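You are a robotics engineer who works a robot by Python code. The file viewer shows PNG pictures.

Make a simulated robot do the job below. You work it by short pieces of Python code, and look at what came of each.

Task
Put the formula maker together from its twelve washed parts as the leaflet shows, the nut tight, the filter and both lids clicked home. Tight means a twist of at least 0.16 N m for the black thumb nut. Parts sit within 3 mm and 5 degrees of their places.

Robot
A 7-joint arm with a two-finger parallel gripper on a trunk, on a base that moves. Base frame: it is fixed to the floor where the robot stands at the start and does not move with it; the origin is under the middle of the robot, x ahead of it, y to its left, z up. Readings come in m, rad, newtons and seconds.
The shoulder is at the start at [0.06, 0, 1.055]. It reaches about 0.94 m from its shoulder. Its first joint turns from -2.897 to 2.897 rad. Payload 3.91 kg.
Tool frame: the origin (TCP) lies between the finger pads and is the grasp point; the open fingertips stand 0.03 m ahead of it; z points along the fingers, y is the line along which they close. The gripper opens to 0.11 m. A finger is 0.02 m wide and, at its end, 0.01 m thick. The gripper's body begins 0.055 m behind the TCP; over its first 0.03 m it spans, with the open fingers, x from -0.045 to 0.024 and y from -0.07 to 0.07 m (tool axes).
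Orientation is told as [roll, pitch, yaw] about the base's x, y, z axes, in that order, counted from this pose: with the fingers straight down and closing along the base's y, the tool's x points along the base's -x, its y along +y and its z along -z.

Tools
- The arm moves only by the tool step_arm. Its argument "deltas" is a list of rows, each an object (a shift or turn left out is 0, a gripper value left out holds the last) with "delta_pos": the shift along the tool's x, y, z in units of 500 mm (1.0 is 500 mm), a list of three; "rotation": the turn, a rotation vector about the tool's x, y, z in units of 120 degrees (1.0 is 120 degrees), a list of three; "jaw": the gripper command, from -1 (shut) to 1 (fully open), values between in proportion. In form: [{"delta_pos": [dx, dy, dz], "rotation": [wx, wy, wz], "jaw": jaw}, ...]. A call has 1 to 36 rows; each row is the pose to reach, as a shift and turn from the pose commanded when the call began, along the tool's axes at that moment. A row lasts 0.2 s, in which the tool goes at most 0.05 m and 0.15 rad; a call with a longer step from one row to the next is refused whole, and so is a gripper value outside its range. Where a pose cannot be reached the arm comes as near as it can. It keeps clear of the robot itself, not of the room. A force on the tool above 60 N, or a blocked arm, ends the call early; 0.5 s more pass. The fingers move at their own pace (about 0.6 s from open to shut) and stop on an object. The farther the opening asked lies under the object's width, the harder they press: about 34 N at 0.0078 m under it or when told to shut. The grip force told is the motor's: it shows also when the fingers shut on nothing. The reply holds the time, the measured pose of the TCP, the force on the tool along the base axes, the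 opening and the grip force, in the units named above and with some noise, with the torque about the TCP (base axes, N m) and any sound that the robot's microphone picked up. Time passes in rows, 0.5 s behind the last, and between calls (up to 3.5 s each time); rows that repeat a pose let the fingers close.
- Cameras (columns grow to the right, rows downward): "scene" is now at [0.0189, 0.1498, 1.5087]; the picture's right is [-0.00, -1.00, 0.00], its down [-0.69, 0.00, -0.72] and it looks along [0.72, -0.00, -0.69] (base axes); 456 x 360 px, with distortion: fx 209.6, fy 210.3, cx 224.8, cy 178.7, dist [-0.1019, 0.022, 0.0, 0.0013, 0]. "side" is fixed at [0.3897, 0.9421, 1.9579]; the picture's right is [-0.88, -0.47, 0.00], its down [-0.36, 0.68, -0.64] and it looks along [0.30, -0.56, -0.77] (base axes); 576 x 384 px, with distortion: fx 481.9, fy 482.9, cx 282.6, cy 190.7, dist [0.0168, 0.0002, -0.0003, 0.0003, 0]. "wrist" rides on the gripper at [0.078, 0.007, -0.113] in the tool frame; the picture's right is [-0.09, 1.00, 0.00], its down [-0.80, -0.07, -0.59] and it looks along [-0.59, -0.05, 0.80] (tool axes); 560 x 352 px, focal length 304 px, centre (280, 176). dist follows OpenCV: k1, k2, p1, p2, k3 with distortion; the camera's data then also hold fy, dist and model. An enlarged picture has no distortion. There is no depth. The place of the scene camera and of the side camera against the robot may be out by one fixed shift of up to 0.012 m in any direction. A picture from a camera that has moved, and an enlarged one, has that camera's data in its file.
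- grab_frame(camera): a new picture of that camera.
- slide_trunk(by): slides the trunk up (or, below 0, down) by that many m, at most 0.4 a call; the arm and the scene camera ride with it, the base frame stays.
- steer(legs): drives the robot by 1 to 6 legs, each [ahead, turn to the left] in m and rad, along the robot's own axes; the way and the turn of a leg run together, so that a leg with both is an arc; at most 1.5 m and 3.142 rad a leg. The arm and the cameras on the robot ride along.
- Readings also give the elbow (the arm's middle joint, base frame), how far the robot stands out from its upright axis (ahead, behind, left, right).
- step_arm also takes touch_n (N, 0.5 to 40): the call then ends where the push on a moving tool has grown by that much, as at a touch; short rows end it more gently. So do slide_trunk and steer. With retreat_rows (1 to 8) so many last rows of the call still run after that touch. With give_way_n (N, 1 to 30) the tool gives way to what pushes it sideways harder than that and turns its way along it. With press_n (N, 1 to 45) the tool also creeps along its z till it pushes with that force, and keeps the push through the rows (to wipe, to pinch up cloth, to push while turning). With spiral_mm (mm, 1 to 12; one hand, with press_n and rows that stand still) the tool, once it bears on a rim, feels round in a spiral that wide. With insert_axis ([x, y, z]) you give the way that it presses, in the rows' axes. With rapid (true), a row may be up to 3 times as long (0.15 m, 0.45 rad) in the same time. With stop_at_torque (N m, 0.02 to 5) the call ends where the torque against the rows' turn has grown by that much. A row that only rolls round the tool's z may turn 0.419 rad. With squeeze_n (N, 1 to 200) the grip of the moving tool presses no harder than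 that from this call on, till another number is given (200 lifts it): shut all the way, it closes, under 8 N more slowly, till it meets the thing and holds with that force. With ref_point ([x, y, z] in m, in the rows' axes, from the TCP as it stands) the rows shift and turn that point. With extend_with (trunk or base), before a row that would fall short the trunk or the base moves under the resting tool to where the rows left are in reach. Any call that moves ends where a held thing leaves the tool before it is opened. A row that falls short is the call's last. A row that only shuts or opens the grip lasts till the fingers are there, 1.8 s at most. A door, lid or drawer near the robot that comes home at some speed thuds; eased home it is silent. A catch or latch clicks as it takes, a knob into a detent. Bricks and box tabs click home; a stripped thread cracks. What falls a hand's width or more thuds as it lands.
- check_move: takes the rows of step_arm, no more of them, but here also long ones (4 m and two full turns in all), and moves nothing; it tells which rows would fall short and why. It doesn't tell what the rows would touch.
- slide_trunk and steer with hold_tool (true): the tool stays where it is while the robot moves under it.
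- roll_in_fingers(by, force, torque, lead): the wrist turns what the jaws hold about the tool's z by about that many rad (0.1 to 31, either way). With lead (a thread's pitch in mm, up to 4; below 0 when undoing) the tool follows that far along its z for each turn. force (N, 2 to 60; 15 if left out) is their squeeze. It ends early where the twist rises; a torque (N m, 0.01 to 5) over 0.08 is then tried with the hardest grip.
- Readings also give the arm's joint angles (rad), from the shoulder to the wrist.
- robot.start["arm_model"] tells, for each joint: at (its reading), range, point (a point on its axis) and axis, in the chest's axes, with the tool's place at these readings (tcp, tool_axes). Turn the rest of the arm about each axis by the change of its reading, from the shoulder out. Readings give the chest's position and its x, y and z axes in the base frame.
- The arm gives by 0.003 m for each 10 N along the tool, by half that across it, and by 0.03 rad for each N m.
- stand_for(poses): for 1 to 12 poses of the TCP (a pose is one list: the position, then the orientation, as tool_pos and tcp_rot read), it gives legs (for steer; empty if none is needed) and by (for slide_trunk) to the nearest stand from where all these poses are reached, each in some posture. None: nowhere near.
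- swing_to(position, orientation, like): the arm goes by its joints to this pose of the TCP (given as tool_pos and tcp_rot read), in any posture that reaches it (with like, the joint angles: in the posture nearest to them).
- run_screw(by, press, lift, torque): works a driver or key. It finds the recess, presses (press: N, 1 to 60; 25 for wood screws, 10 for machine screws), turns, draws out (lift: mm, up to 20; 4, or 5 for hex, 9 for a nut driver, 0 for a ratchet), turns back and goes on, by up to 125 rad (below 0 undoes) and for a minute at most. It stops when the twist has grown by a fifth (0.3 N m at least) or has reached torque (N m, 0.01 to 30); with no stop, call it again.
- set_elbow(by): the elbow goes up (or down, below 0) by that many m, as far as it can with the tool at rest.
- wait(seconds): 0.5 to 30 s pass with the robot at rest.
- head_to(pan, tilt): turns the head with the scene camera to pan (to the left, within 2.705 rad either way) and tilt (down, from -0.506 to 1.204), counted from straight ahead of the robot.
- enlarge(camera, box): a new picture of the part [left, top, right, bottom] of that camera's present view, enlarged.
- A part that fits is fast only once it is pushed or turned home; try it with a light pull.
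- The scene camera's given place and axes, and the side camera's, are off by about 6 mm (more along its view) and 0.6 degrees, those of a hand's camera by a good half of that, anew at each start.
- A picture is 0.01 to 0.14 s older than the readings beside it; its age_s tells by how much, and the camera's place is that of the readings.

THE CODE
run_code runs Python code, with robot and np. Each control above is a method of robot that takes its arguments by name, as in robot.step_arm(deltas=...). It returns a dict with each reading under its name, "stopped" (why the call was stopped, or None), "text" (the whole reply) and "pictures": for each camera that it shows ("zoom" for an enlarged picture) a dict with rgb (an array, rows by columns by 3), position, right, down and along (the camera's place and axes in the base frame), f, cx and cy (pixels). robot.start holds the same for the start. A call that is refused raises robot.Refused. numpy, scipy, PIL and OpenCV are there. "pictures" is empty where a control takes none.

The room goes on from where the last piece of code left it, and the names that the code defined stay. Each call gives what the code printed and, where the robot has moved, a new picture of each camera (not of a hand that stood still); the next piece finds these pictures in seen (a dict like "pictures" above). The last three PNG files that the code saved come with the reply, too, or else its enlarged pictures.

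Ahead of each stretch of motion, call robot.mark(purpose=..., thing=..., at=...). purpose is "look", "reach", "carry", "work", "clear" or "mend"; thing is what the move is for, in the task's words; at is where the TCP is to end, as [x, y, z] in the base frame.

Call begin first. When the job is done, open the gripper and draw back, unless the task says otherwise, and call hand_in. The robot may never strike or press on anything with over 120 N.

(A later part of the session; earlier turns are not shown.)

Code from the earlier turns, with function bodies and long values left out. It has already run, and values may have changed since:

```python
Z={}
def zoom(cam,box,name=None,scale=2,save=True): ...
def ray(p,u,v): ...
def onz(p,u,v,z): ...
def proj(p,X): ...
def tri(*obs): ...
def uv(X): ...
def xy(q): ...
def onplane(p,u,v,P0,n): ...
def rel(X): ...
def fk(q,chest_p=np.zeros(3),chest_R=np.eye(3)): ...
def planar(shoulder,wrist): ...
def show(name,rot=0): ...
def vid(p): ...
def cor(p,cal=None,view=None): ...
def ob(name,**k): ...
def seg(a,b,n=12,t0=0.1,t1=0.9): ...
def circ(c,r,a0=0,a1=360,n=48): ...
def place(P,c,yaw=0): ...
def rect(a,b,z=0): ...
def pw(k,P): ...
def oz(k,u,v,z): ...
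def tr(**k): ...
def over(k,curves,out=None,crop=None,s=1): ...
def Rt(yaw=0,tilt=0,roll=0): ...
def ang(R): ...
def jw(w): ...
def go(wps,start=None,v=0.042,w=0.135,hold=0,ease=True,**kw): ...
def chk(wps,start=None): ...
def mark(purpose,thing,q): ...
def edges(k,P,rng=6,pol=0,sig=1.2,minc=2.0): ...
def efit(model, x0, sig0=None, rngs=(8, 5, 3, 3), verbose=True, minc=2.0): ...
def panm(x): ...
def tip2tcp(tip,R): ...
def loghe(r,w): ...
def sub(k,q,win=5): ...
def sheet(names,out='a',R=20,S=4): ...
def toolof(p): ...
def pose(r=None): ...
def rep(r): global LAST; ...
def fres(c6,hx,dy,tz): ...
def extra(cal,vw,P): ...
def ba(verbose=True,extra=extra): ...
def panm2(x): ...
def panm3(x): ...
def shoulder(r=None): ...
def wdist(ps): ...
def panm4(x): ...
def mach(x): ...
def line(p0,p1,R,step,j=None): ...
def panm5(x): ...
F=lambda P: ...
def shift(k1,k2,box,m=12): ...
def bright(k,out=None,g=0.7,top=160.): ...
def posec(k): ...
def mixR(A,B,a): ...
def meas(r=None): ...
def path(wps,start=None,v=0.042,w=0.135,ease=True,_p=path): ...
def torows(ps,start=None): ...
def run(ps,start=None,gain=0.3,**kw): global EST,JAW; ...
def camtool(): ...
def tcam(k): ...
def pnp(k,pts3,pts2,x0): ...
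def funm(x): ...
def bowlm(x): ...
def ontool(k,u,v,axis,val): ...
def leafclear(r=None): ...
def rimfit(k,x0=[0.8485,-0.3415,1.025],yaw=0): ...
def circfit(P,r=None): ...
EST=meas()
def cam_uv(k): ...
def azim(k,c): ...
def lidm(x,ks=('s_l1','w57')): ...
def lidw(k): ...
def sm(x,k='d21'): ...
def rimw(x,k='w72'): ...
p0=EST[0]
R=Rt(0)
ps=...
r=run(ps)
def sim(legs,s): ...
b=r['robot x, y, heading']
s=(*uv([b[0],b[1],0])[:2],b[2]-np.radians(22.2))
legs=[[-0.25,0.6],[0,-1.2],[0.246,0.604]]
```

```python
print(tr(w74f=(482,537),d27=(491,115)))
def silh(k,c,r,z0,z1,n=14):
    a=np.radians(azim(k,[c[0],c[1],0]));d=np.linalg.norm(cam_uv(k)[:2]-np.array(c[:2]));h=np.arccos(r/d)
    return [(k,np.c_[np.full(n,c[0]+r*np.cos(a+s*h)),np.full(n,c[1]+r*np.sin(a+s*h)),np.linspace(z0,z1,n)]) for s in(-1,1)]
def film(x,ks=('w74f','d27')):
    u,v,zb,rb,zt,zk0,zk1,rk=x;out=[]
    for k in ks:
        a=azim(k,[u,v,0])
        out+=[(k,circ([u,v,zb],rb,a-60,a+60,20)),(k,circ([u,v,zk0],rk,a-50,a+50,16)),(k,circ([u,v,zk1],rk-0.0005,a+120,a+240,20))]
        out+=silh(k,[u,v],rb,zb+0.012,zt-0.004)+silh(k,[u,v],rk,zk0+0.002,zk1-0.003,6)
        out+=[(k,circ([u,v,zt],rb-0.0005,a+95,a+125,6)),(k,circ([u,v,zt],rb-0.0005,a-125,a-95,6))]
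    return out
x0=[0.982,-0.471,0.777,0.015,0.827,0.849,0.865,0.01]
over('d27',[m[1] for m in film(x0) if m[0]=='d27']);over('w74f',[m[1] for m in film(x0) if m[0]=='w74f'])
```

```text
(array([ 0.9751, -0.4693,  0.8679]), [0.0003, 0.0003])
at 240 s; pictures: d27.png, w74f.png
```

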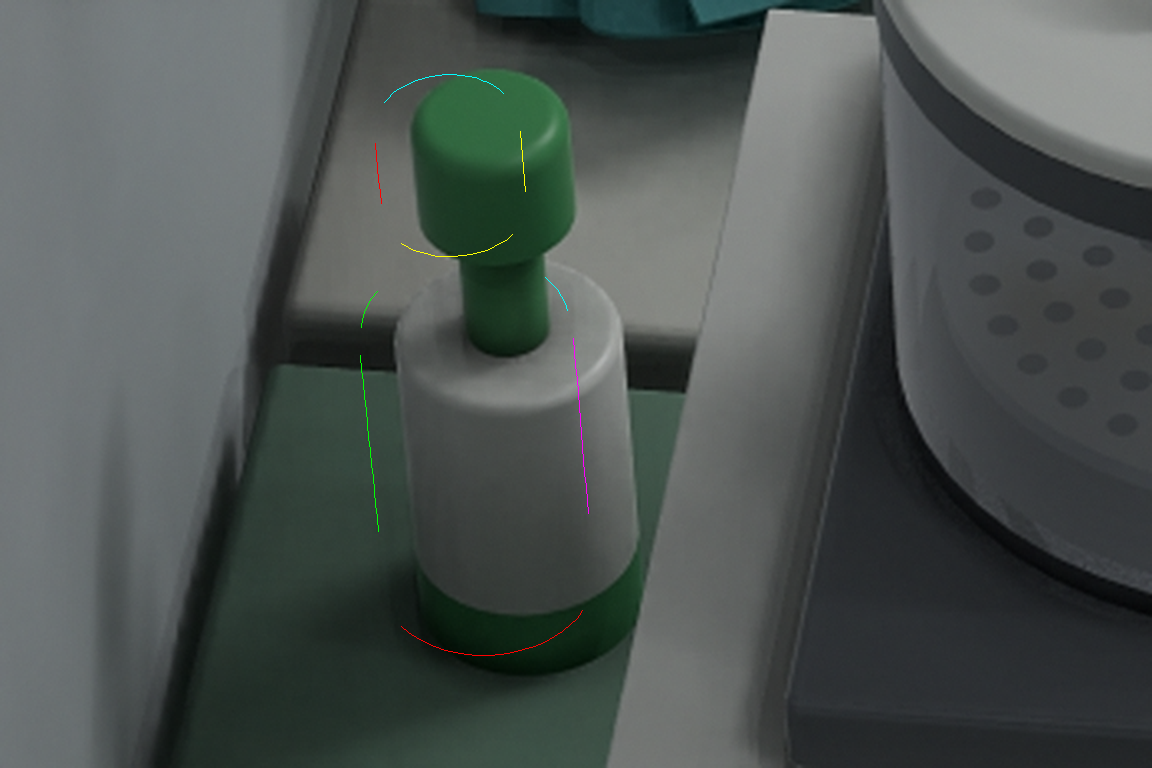

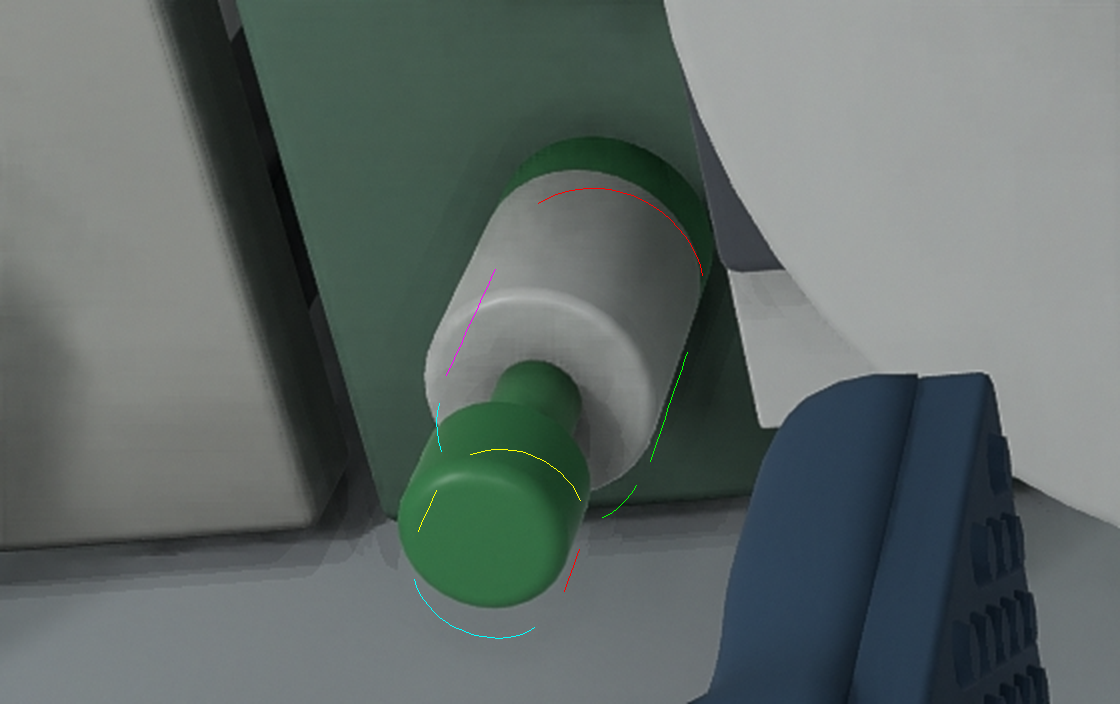

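```python
FIL=efit(film,[0.9755,-0.4695,0.777,0.016,0.829,0.850,0.867,0.011],rngs=(14,10,6,4))
over('d27',[m[1] for m in film(FIL) if m[0]=='d27'])
def boxpts(c,yaw,L,W):
    a=np.radians(yaw);e1=np.array([np.cos(a),np.sin(a),0]);e2=np.array([-np.sin(a),np.cos(a),0]);c=np.asarray(c,float)
    return dict(fr=c-e1*L/2-e2*W/2,fl=c-e1*L/2+e2*W/2,br=c+e1*L/2-e2*W/2,bl=c+e1*L/2+e2*W/2)
def tankm(x):
    u,v,yaw,L,W,zt,zb=x;T=boxpts([u,v,zt],yaw,L,W);B=boxpts([u,v,zb],yaw,L,W)
    s=lambda a,b:seg(a,b,16,0.12,0.88)
    o=[('d25',s(T['fr'],T['br'])),('d25',s(T['br'],T['bl'])),('d25',s(B['fl'],B['bl']))]
    for k in('w73t','w74t'): o+=[(k,s(T['fl'],T['bl'])),(k,s(T['br'],T['bl'])),(k,s(B['fr'],B['br'])),(k,s(B['fr'],B['fl']))]
    return o
TK=efit(tankm,[0.941,-0.1215,-0.9,0.11,0.056,0.878,0.778],rngs=(14,10,6,4))
over('d25',[m[1] for m in tankm(TK) if m[0]=='d25']);over('w73t',[m[1] for m in tankm(TK) if m[0]=='w73t'])
```

```text
fit [ 0.9756 -0.4698  0.7758  0.0161  0.8273  0.85    0.8665  0.011 ] n 212 med 0.59 [('w74f', 19, -0.8), ('w74f', 14, -0.5), ('w74f', 20, 0.7), ('w74f', 14, 0.0), ('w74f', 14, 0.2), ('w74f', 6, -1.2), ('w74f', 6, -0.6), ('w74f', 6, -0.7), ('w74f', 6, -1.0), ('d27', 20, 0.4), ('d27', 14, 0.6), ('d27', 20, -0.8), ('d27', 12, 0.5), ('d27', 14, 1.2), ('d27', 6, 0.3), ('d27', 2, 2.4), ('d27', 6, 0.5), ('d27', 5, -0.7)]
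fit [ 0.9412 -0.1214 -1.1555  0.1105  0.0561  0.8759  0.7783] n 178 med 0.41 [('d25', 16, -0.2), ('d25', 16, -0.3), ('d25', 16, 0.3), ('w73t', 16, 0.2), ('w73t', 16, -0.1), ('w73t', 15, 1.0), ('w73t', 13, -2.4), ('w74t', 16, -0.5), ('w74t', 15, 1.0), ('w74t', 16, -0.3), ('w74t', 16, 0.4)]
at 240 s; pictures: d27.png, d25.png, w73t.png
```

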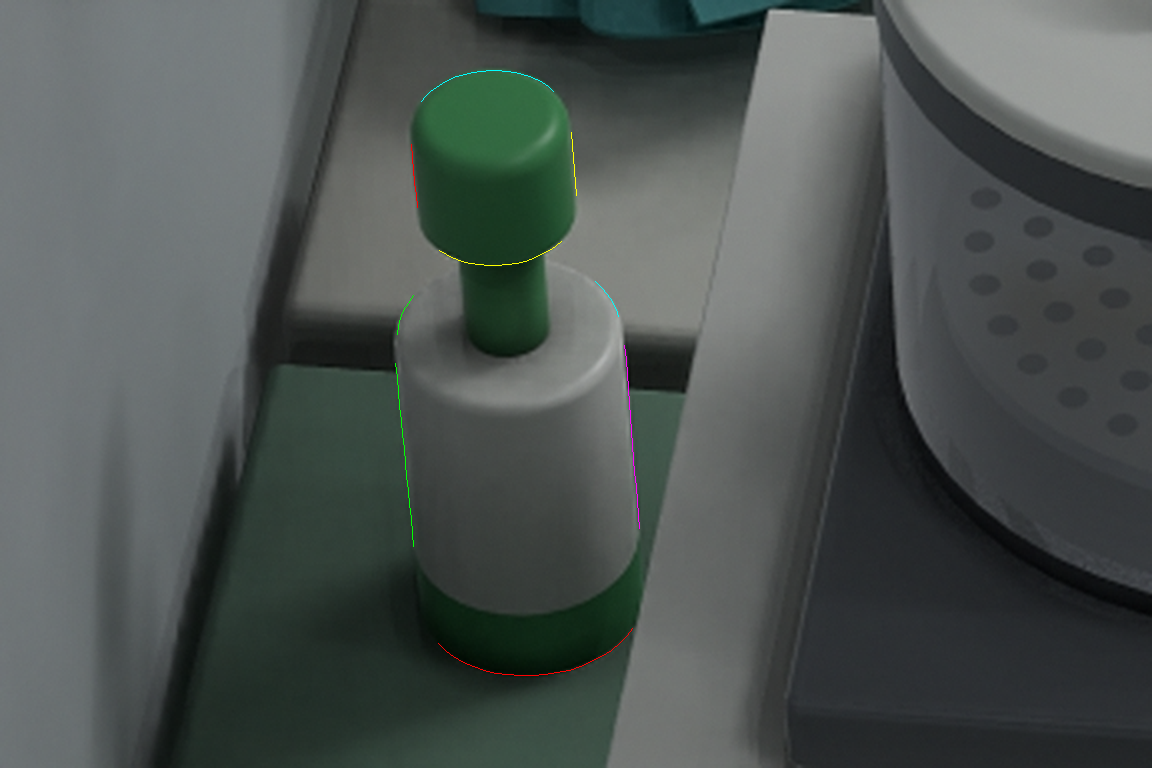

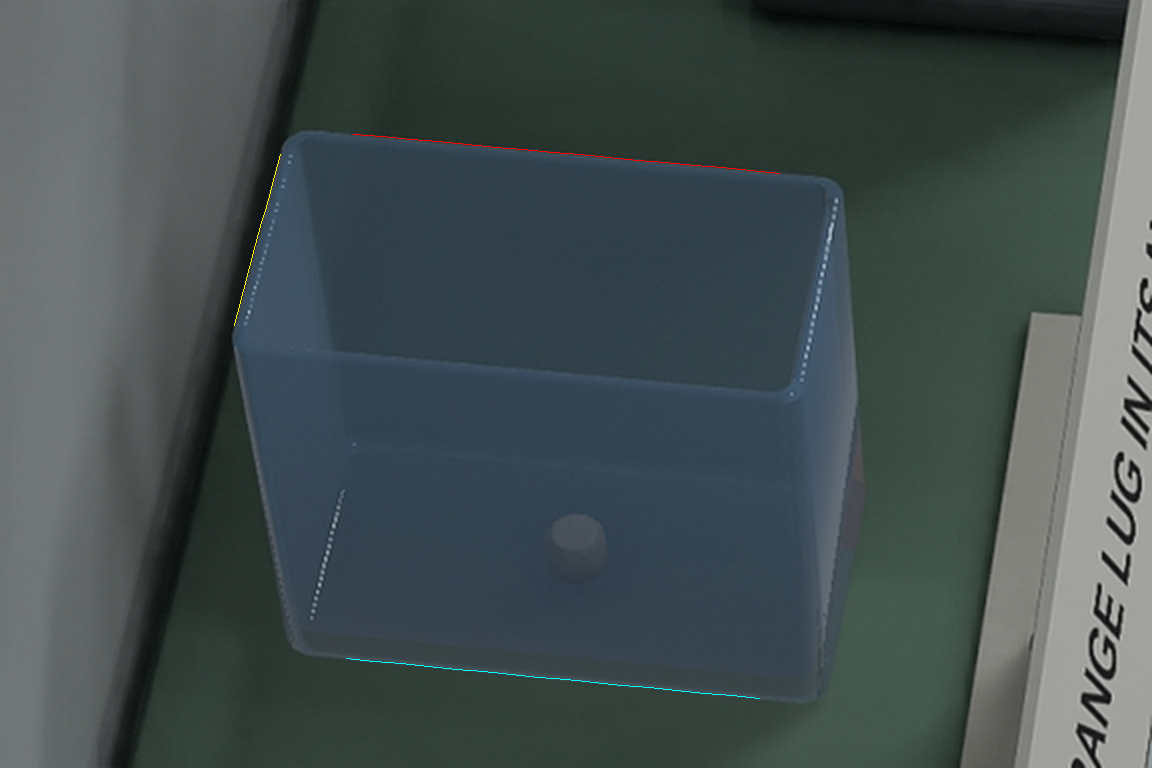

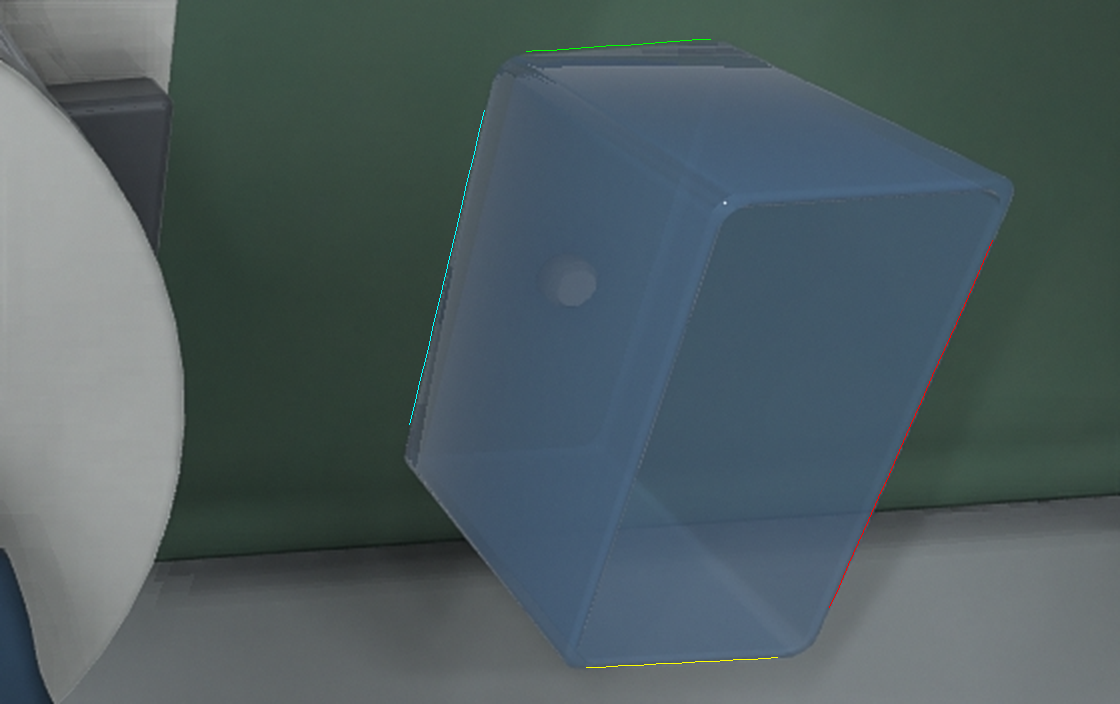

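```python
mark('reach','tank',(0.844,-0.483,1.138))
r=robot.steer(legs=legs);rep(r);EST=meas()
b=r['robot x, y, heading'];print(uv([b[0],b[1],0])[:2],b[2]-np.radians(22.2),shoulder())
zoom('wrist',[170,0,410,150],'w75');bright('w75',top=170.)
```

```text
t 247.2 uv [ 0.8463 -0.4867  1.1361] (read [ 0.8456 -0.4856  1.1369] ) yaw/tilt/roll [0.15 0.   0.04] F [ 1.  -0.4  0.5] T [-0.02 -0.    0.  ] open 0.0363 0.1
  q [0.504, 0.703, 0.016, 1.225, -0.01, 1.213, -0.489] elb [ 0.5447 -0.3262  1.4309] trunk [-0.609, 0.001]  
[ 0.2468 -0.192 ] 0.0035369060572588706 [ 0.3036 -0.1936  1.1636]
at 247 s; pictures: scene, wrist, side, w75.png
```

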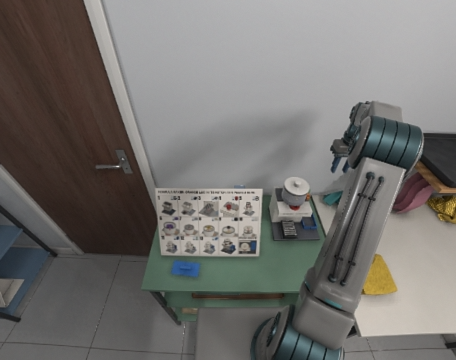

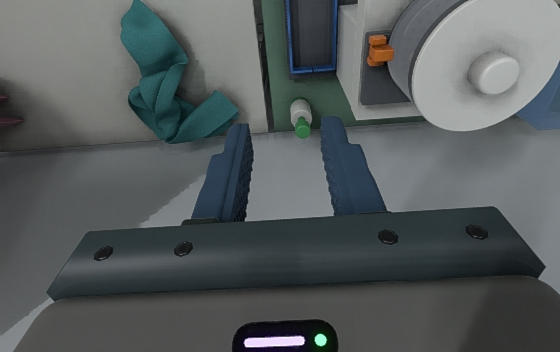

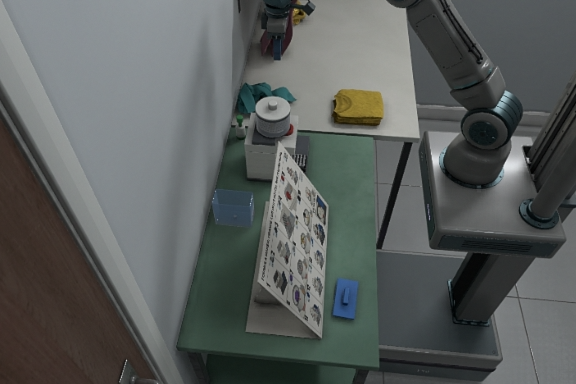

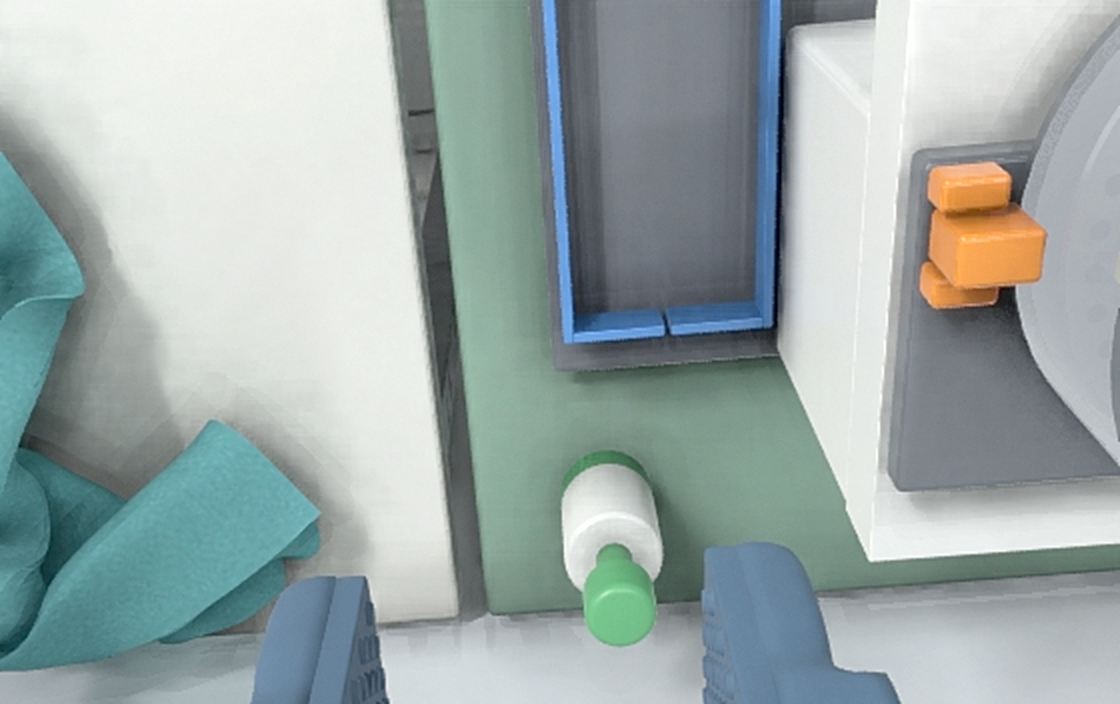

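```python
zoom('wrist',[270,0,410,110],'w75s');bright('w75s',top=170.)
zoom('scene',[262,172,338,248],'c_m2');bright('c_m2',top=170.)
zoom('wrist',[270,90,340,145],'w75f',save=False)
f2=efit(lambda x:film([x[0],x[1],*(FIL[2:]+np.array([1,0,1,1,1,0])*x[2])],ks=('w75f',)),[FIL[0],FIL[1],0.],sig0=[1,1,0.0005],rngs=(20,14,10,6,4))
over('w75f',[m[1] for m in film([f2[0],f2[1],*FIL[2:]],ks=('w75f',))])
```

```text
fit [ 0.9768 -0.4689 -0.0016] n 107 med 0.26 [('w75f', 20, 0.2), ('w75f', 12, -0.1), ('w75f', 20, 0.2), ('w75f', 14, -0.0), ('w75f', 14, -0.0), ('w75f', 6, 1.0), ('w75f', 6, -0.3), ('w75f', 6, -1.3), ('w75f', 6, -1.7)]
at 247 s; pictures: w75s.png, c_m2.png, w75f.png
```

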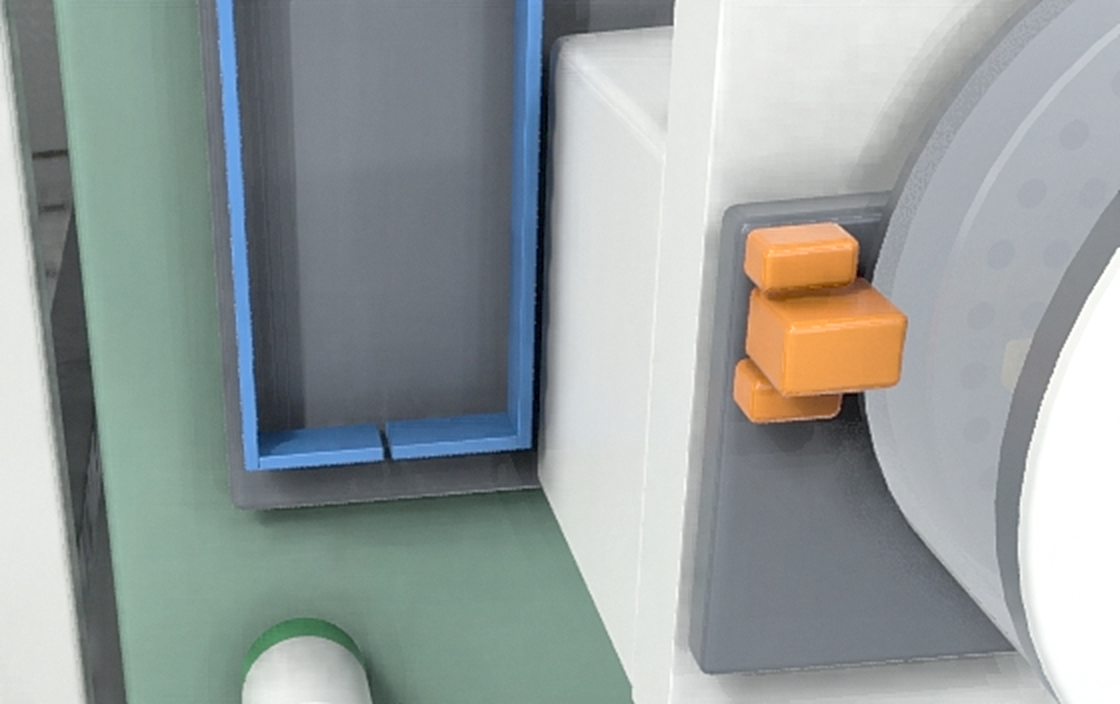

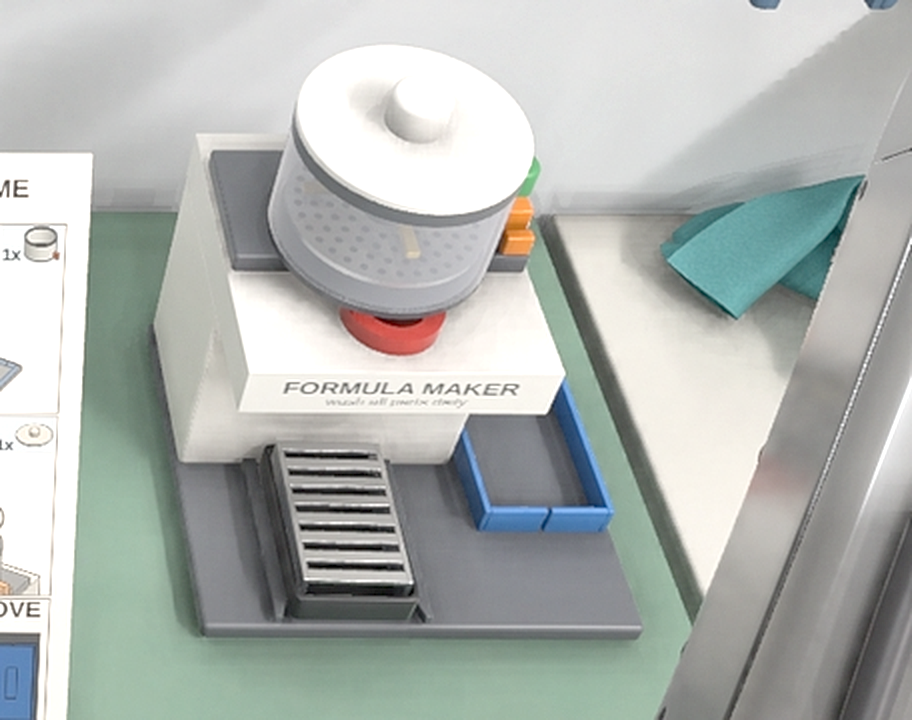

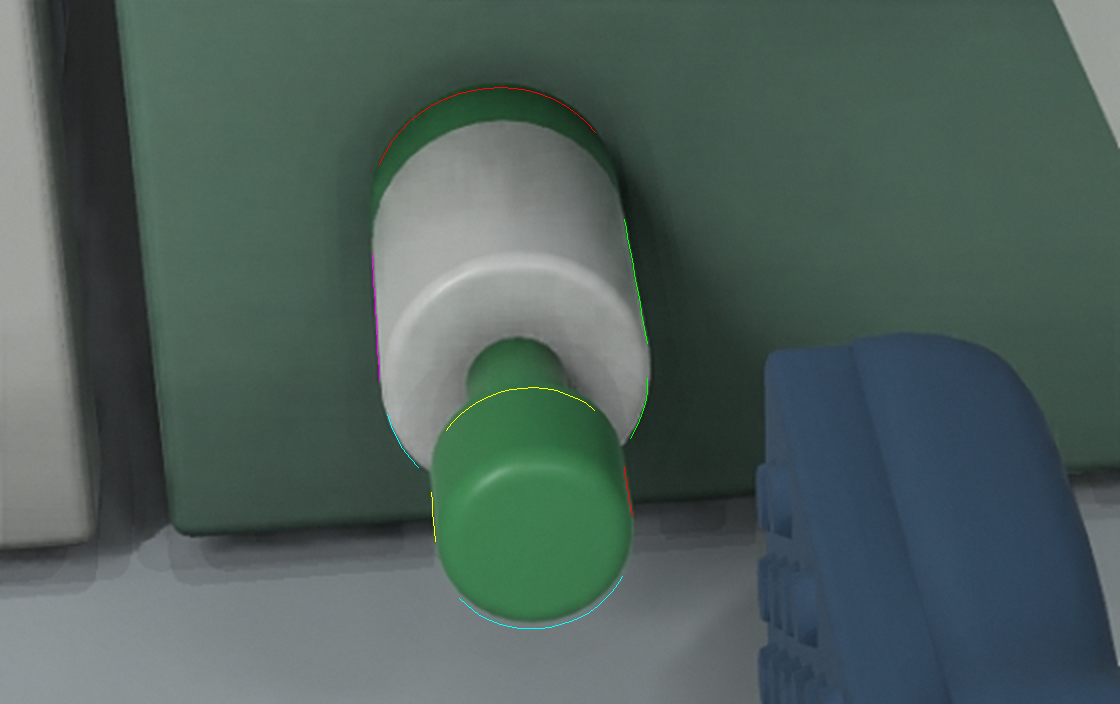

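```python
print('rear right',tr(w75s=(246,469),w74s=(396,595)))
print('slit',tr(w75s=(387,460),w74s=(556,585)))
print('lug top rear right',tr(w75s=(783,393),w74s=(541,545)))
print('lug top front right',tr(w75s=(790,328),w74s=(529,472)))
print('post top front right',tr(w75s=(762,260),w74s=(521,385)))
for z in(0.803,0.805,0.807):
    print(z,[oz('w75s',*q,z)[:2] for q in[(246,469),(531,448),(216,0),(542,0)]],[oz('c_m2',*q,z)[:2] for q in[(481,516),(614,516)]],[oz('c_m1',*q,z)[:2] for q in[(441,510),(571,510)]])
def seatm(x):
    u,v,yaw,L,W,zt=x;T=boxpts([u,v,zt],yaw,L,W)
    return [('w75s',seg(T['fr'],T['br'],24,0.25,0.95)),('w75s',seg(T['br'],T['bl'],16,0.1,0.9)),('w75s',seg(T['fl'],T['bl'],24,0.3,0.95)),('w74s',seg(T['fr'],T['br'],24,0.25,0.95)),('w74s',seg(T['br'],T['bl'],10,0.05,0.45)),('c_m2',seg(T['fr'],T['br'],20,0.05,0.9)),('c_m2',seg(T['fl'],T['bl'],12,0.05,0.5)),('c_m2',seg(T['fl']-[0,0,zt-0.793],T['fr']-[0,0,zt-0.793],16,0.1,0.9))]
ST=efit(seatm,[0.854,-0.449,-0.3,0.118,0.064,0.805],sig0=[1,1,0.3,1,1,1],rngs=(8,6,4,3))
T=boxpts([ST[0],ST[1],ST[5]],*ST[2:5]);lp=np.array([T[k] for k in('fr','br','bl','fl','fr')])
over('w75s',[lp]);over('c_m2',[lp,lp-[0,0,ST[5]-0.793]],crop=(420,360,660,560),s=4)
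```

```text
rear right (array([ 0.9097, -0.4803,  0.8106]), [0.0002, 0.0002])
slit (array([ 0.9109, -0.4487,  0.8093]), [0.0001, 0.0001])
lug top rear right (array([ 0.8515, -0.4078,  0.9764]), [0.0, 0.0])
lug top front right (array([ 0.8432, -0.4075,  0.9757]), [0.0001, 0.0001])
post top front right (array([ 0.8366, -0.409 ,  0.9642]), [0.0006, 0.0006])
0.803 [array([ 0.9123, -0.4803]), array([ 0.9132, -0.4156]), array([ 0.8188, -0.4801]), array([ 0.8245, -0.4154])] [array([ 0.7949, -0.4143]), array([ 0.795 , -0.4807])] [array([ 0.7953, -0.416 ]), array([ 0.7953, -0.4821])]
0.805 [array([ 0.9117, -0.4803]), array([ 0.9126, -0.4159]), array([ 0.8186, -0.4801]), array([ 0.8242, -0.4157])] [array([ 0.7936, -0.4134]), array([ 0.7937, -0.4797])] [array([ 0.794 , -0.4147]), array([ 0.794 , -0.4807])]
0.807 [array([ 0.911 , -0.4803]), array([ 0.9119, -0.4162]), array([ 0.8183, -0.4801]), array([ 0.8239, -0.416 ])] [array([ 0.7923, -0.4125]), array([ 0.7924, -0.4786])] [array([ 0.7927, -0.4135]), array([ 0.7927, -0.4793])]
fit [ 0.8519 -0.4483 -0.3369  0.1184  0.0642  0.8085] n 149 med 0.47 [('w75s', 24, 0.3), ('w75s', 16, -0.2), ('w75s', 24, 0.0), ('w74s', 24, -0.5), ('w74s', 8, 2.7), ('c_m2', 20, 2.0), ('c_m2', 11, 1.7), ('c_m2', 16, 0.0)]
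at 247 s; pictures: w75s.png, c_m2.png
```

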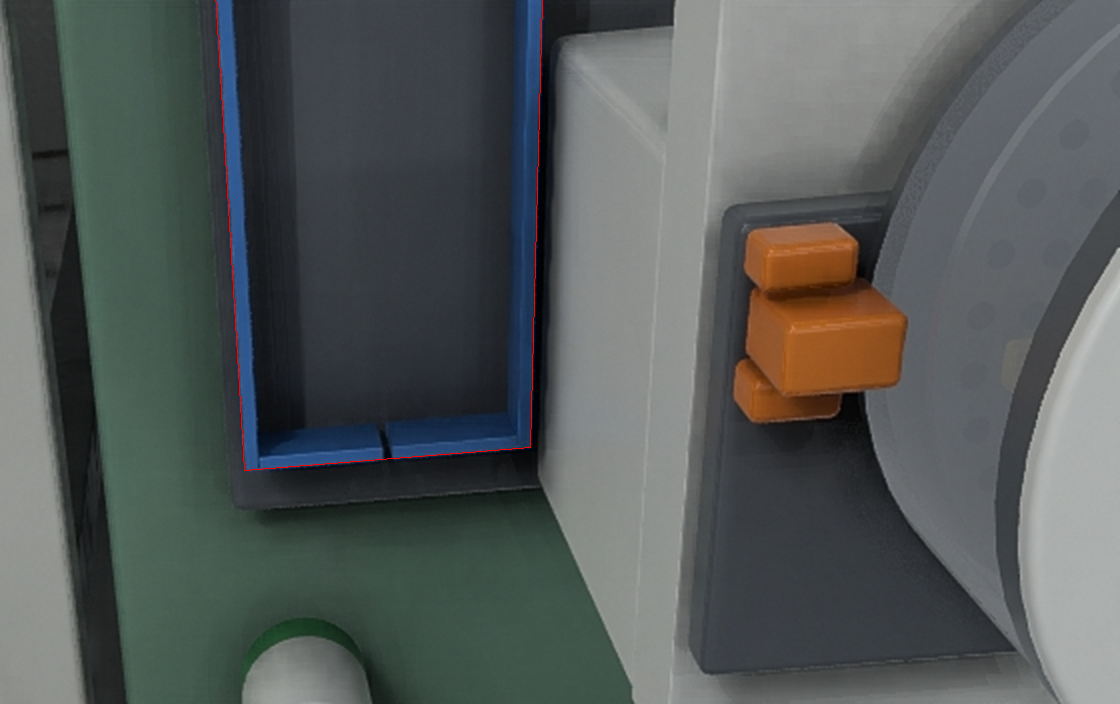

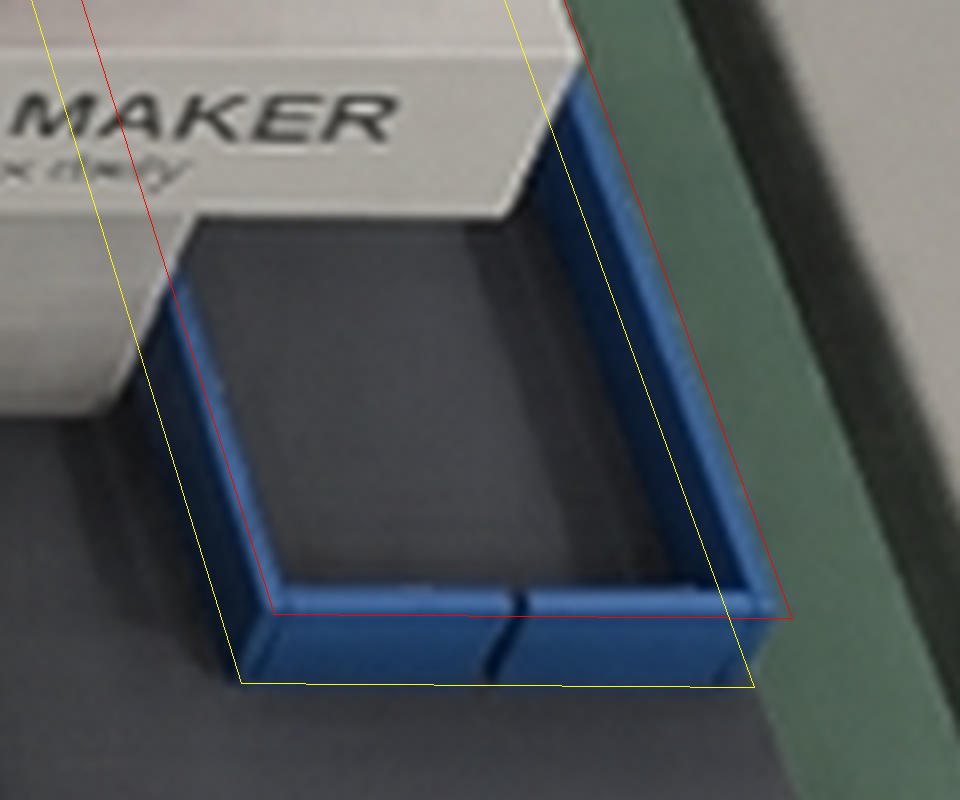

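```python
a=np.radians(TK[2]);gT=np.array([TK[0],TK[1],0])+0.0265*np.array([np.sin(a),-np.cos(a),0]);print(gT)
R=Rt(TK[2]);h=gT+[0,0,0.922]
mark('reach','tank',h)
wps=[((0.895,-0.34,1.128),R,0.028),((0.936,-0.20,1.07),R,0.022),((h[0],h[1]-0.004,0.975),R,0.022),(h,R,0.022)]
r=go(wps);print(leafclear())
zoom('wrist',[170,0,470,200],'w76');bright('w76',top=150.)
zoom('side',[195,160,285,235],'d28');bright('d28',top=130.)
```

```text
[ 0.9407 -0.1479  0.    ]
rows 13
t 250.3 uv [ 0.9409 -0.146   0.9231] (read [ 0.9406 -0.1466  0.9246] ) yaw/tilt/roll [-0.93  0.1  -0.2 ] F [ 0.1  0.3 -0.8] T [0.02 0.02 0.01] open 0.0224 0.1
  q [-0.059, 1.035, 0.03, 1.239, -0.038, 0.864, 0.117] elb [ 0.65  -0.173  1.326] trunk [-0.609, 0.001]  
  > joints allow a turn about the tool's z of: [3.316, -3.665]
  meas-cmd [0.1 1.6 1.8] [ 0.2   0.12 -0.21]
0.142
at 250 s; pictures: scene, wrist, side, w76.png, d28.png
```

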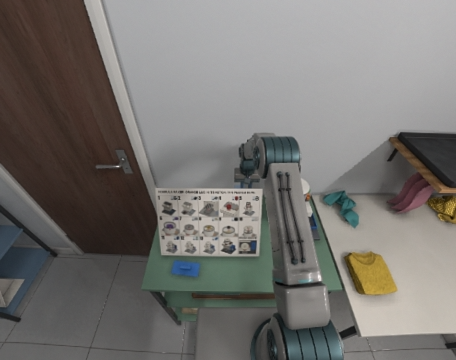

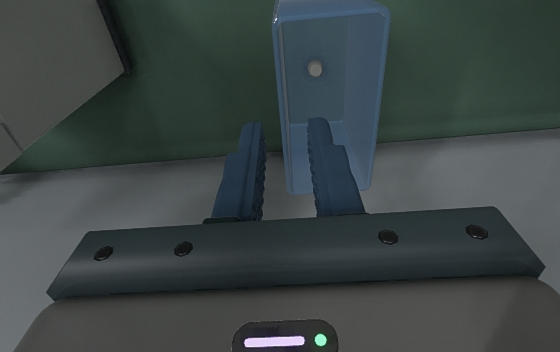

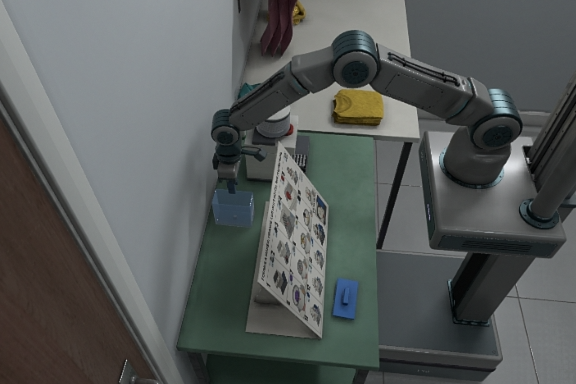

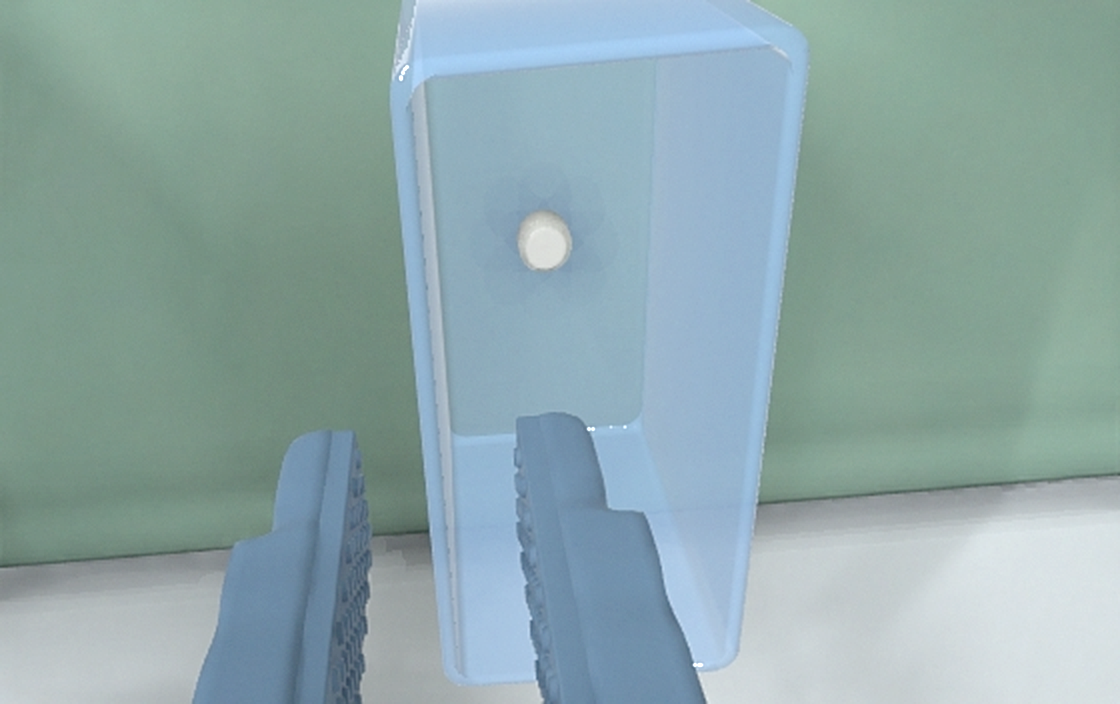

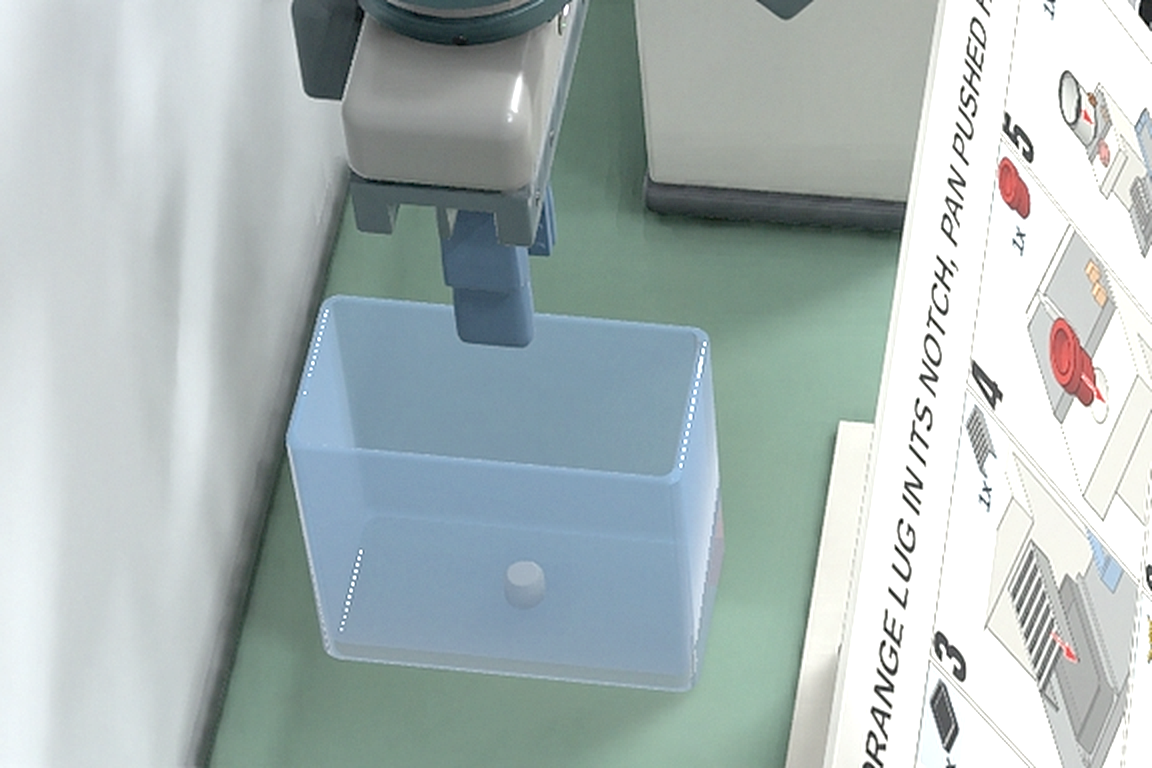

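```python
def tankw(k):
    def m(x):
        u,v,yaw,zt=x;T=boxpts([u,v,zt],yaw,0.110,0.056);I=boxpts([u,v,zt],yaw,0.104,0.050)
        return [(k,seg(T['fr'],T['br'],24,0.1,0.9)),(k,seg(T['fl'],T['bl'],24,0.1,0.9)),(k,seg(T['br'],T['bl'],6,0.1,0.25)),(k,seg(I['fr'],I['fl'],14,0.15,0.85))]
    return m
x=efit(tankw('w76'),[TK[0],TK[1],TK[2],0.876],rngs=(12,8,5,3))
over('w76',[m[1] for m in tankw('w76')(x)]+[circ([x[0],x[1],0.790],0.005)])
pt,Rtl=toolof(Z['w76']);a=np.radians(x[2]);wl=np.array([x[0],x[1],x[3]])+0.0265*np.array([np.sin(a),-np.cos(a),0])
print('wall-tool',wl-pt,'yaw diff',x[2]-ang(Rtl)[0],ang(EST[1]))
```

```text
fit [ 0.9408 -0.1212 -1.2087  0.8768] n 72 med 0.22 [('w76', 24, -0.0), ('w76', 24, 0.2), ('w76', 6, 1.3), ('w76', 14, 0.0)]
wall-tool [-0.0006 -0.0017 -0.0463] yaw diff -0.27905584934033245 [-1.0941  0.0361 -0.0621]
at 250 s; pictures: w76.png
```

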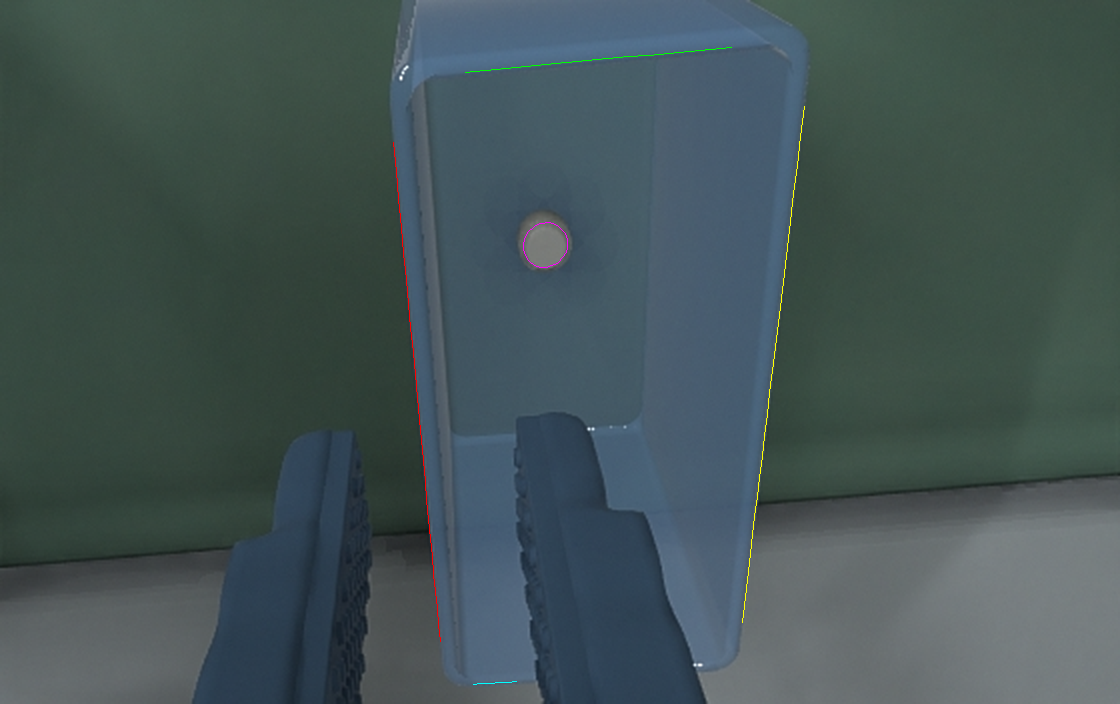

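```python
g=EST[0]+np.array([-0.0005,-0.0017,-0.046]);R=Rt(ang(EST[1])[0]-0.25)
mark('reach','tank',g)
ps=path([(g,R,0.016)],v=0.018);ps+=[ps[-1],(g,R,-1.0)]
r=run(ps,squeeze_n=30);print(leafclear())
zoom('wrist',[170,0,470,230],'w77');bright('w77',top=150.)
zoom('side',[195,160,285,235],'d29');bright('d29',top=130.)
```

```text
t 252.4 uv [ 0.9408 -0.1477  0.8773] (read [ 0.941  -0.1483  0.8778] ) yaw/tilt/roll [-1.42  0.11  0.16] F [-0.4  0.1  0.2] T [-0.04 -0.    0.01] open 0.0026 34.3
  q [-0.052, 1.119, 0.031, 1.215, -0.033, 0.806, 0.117] elb [ 0.661  -0.1719  1.2986] trunk [-0.609, 0.001]  
  > mean force: [-0.2, 0.02, 0.11]
  > joints allow a turn about the tool's z of: [3.491, -3.665]
  meas-cmd [0.7 1.1 1. ] [-0.09  0.13  0.2 ]
0.11
at 252 s; pictures: scene, wrist, side, w77.png, d29.png
```

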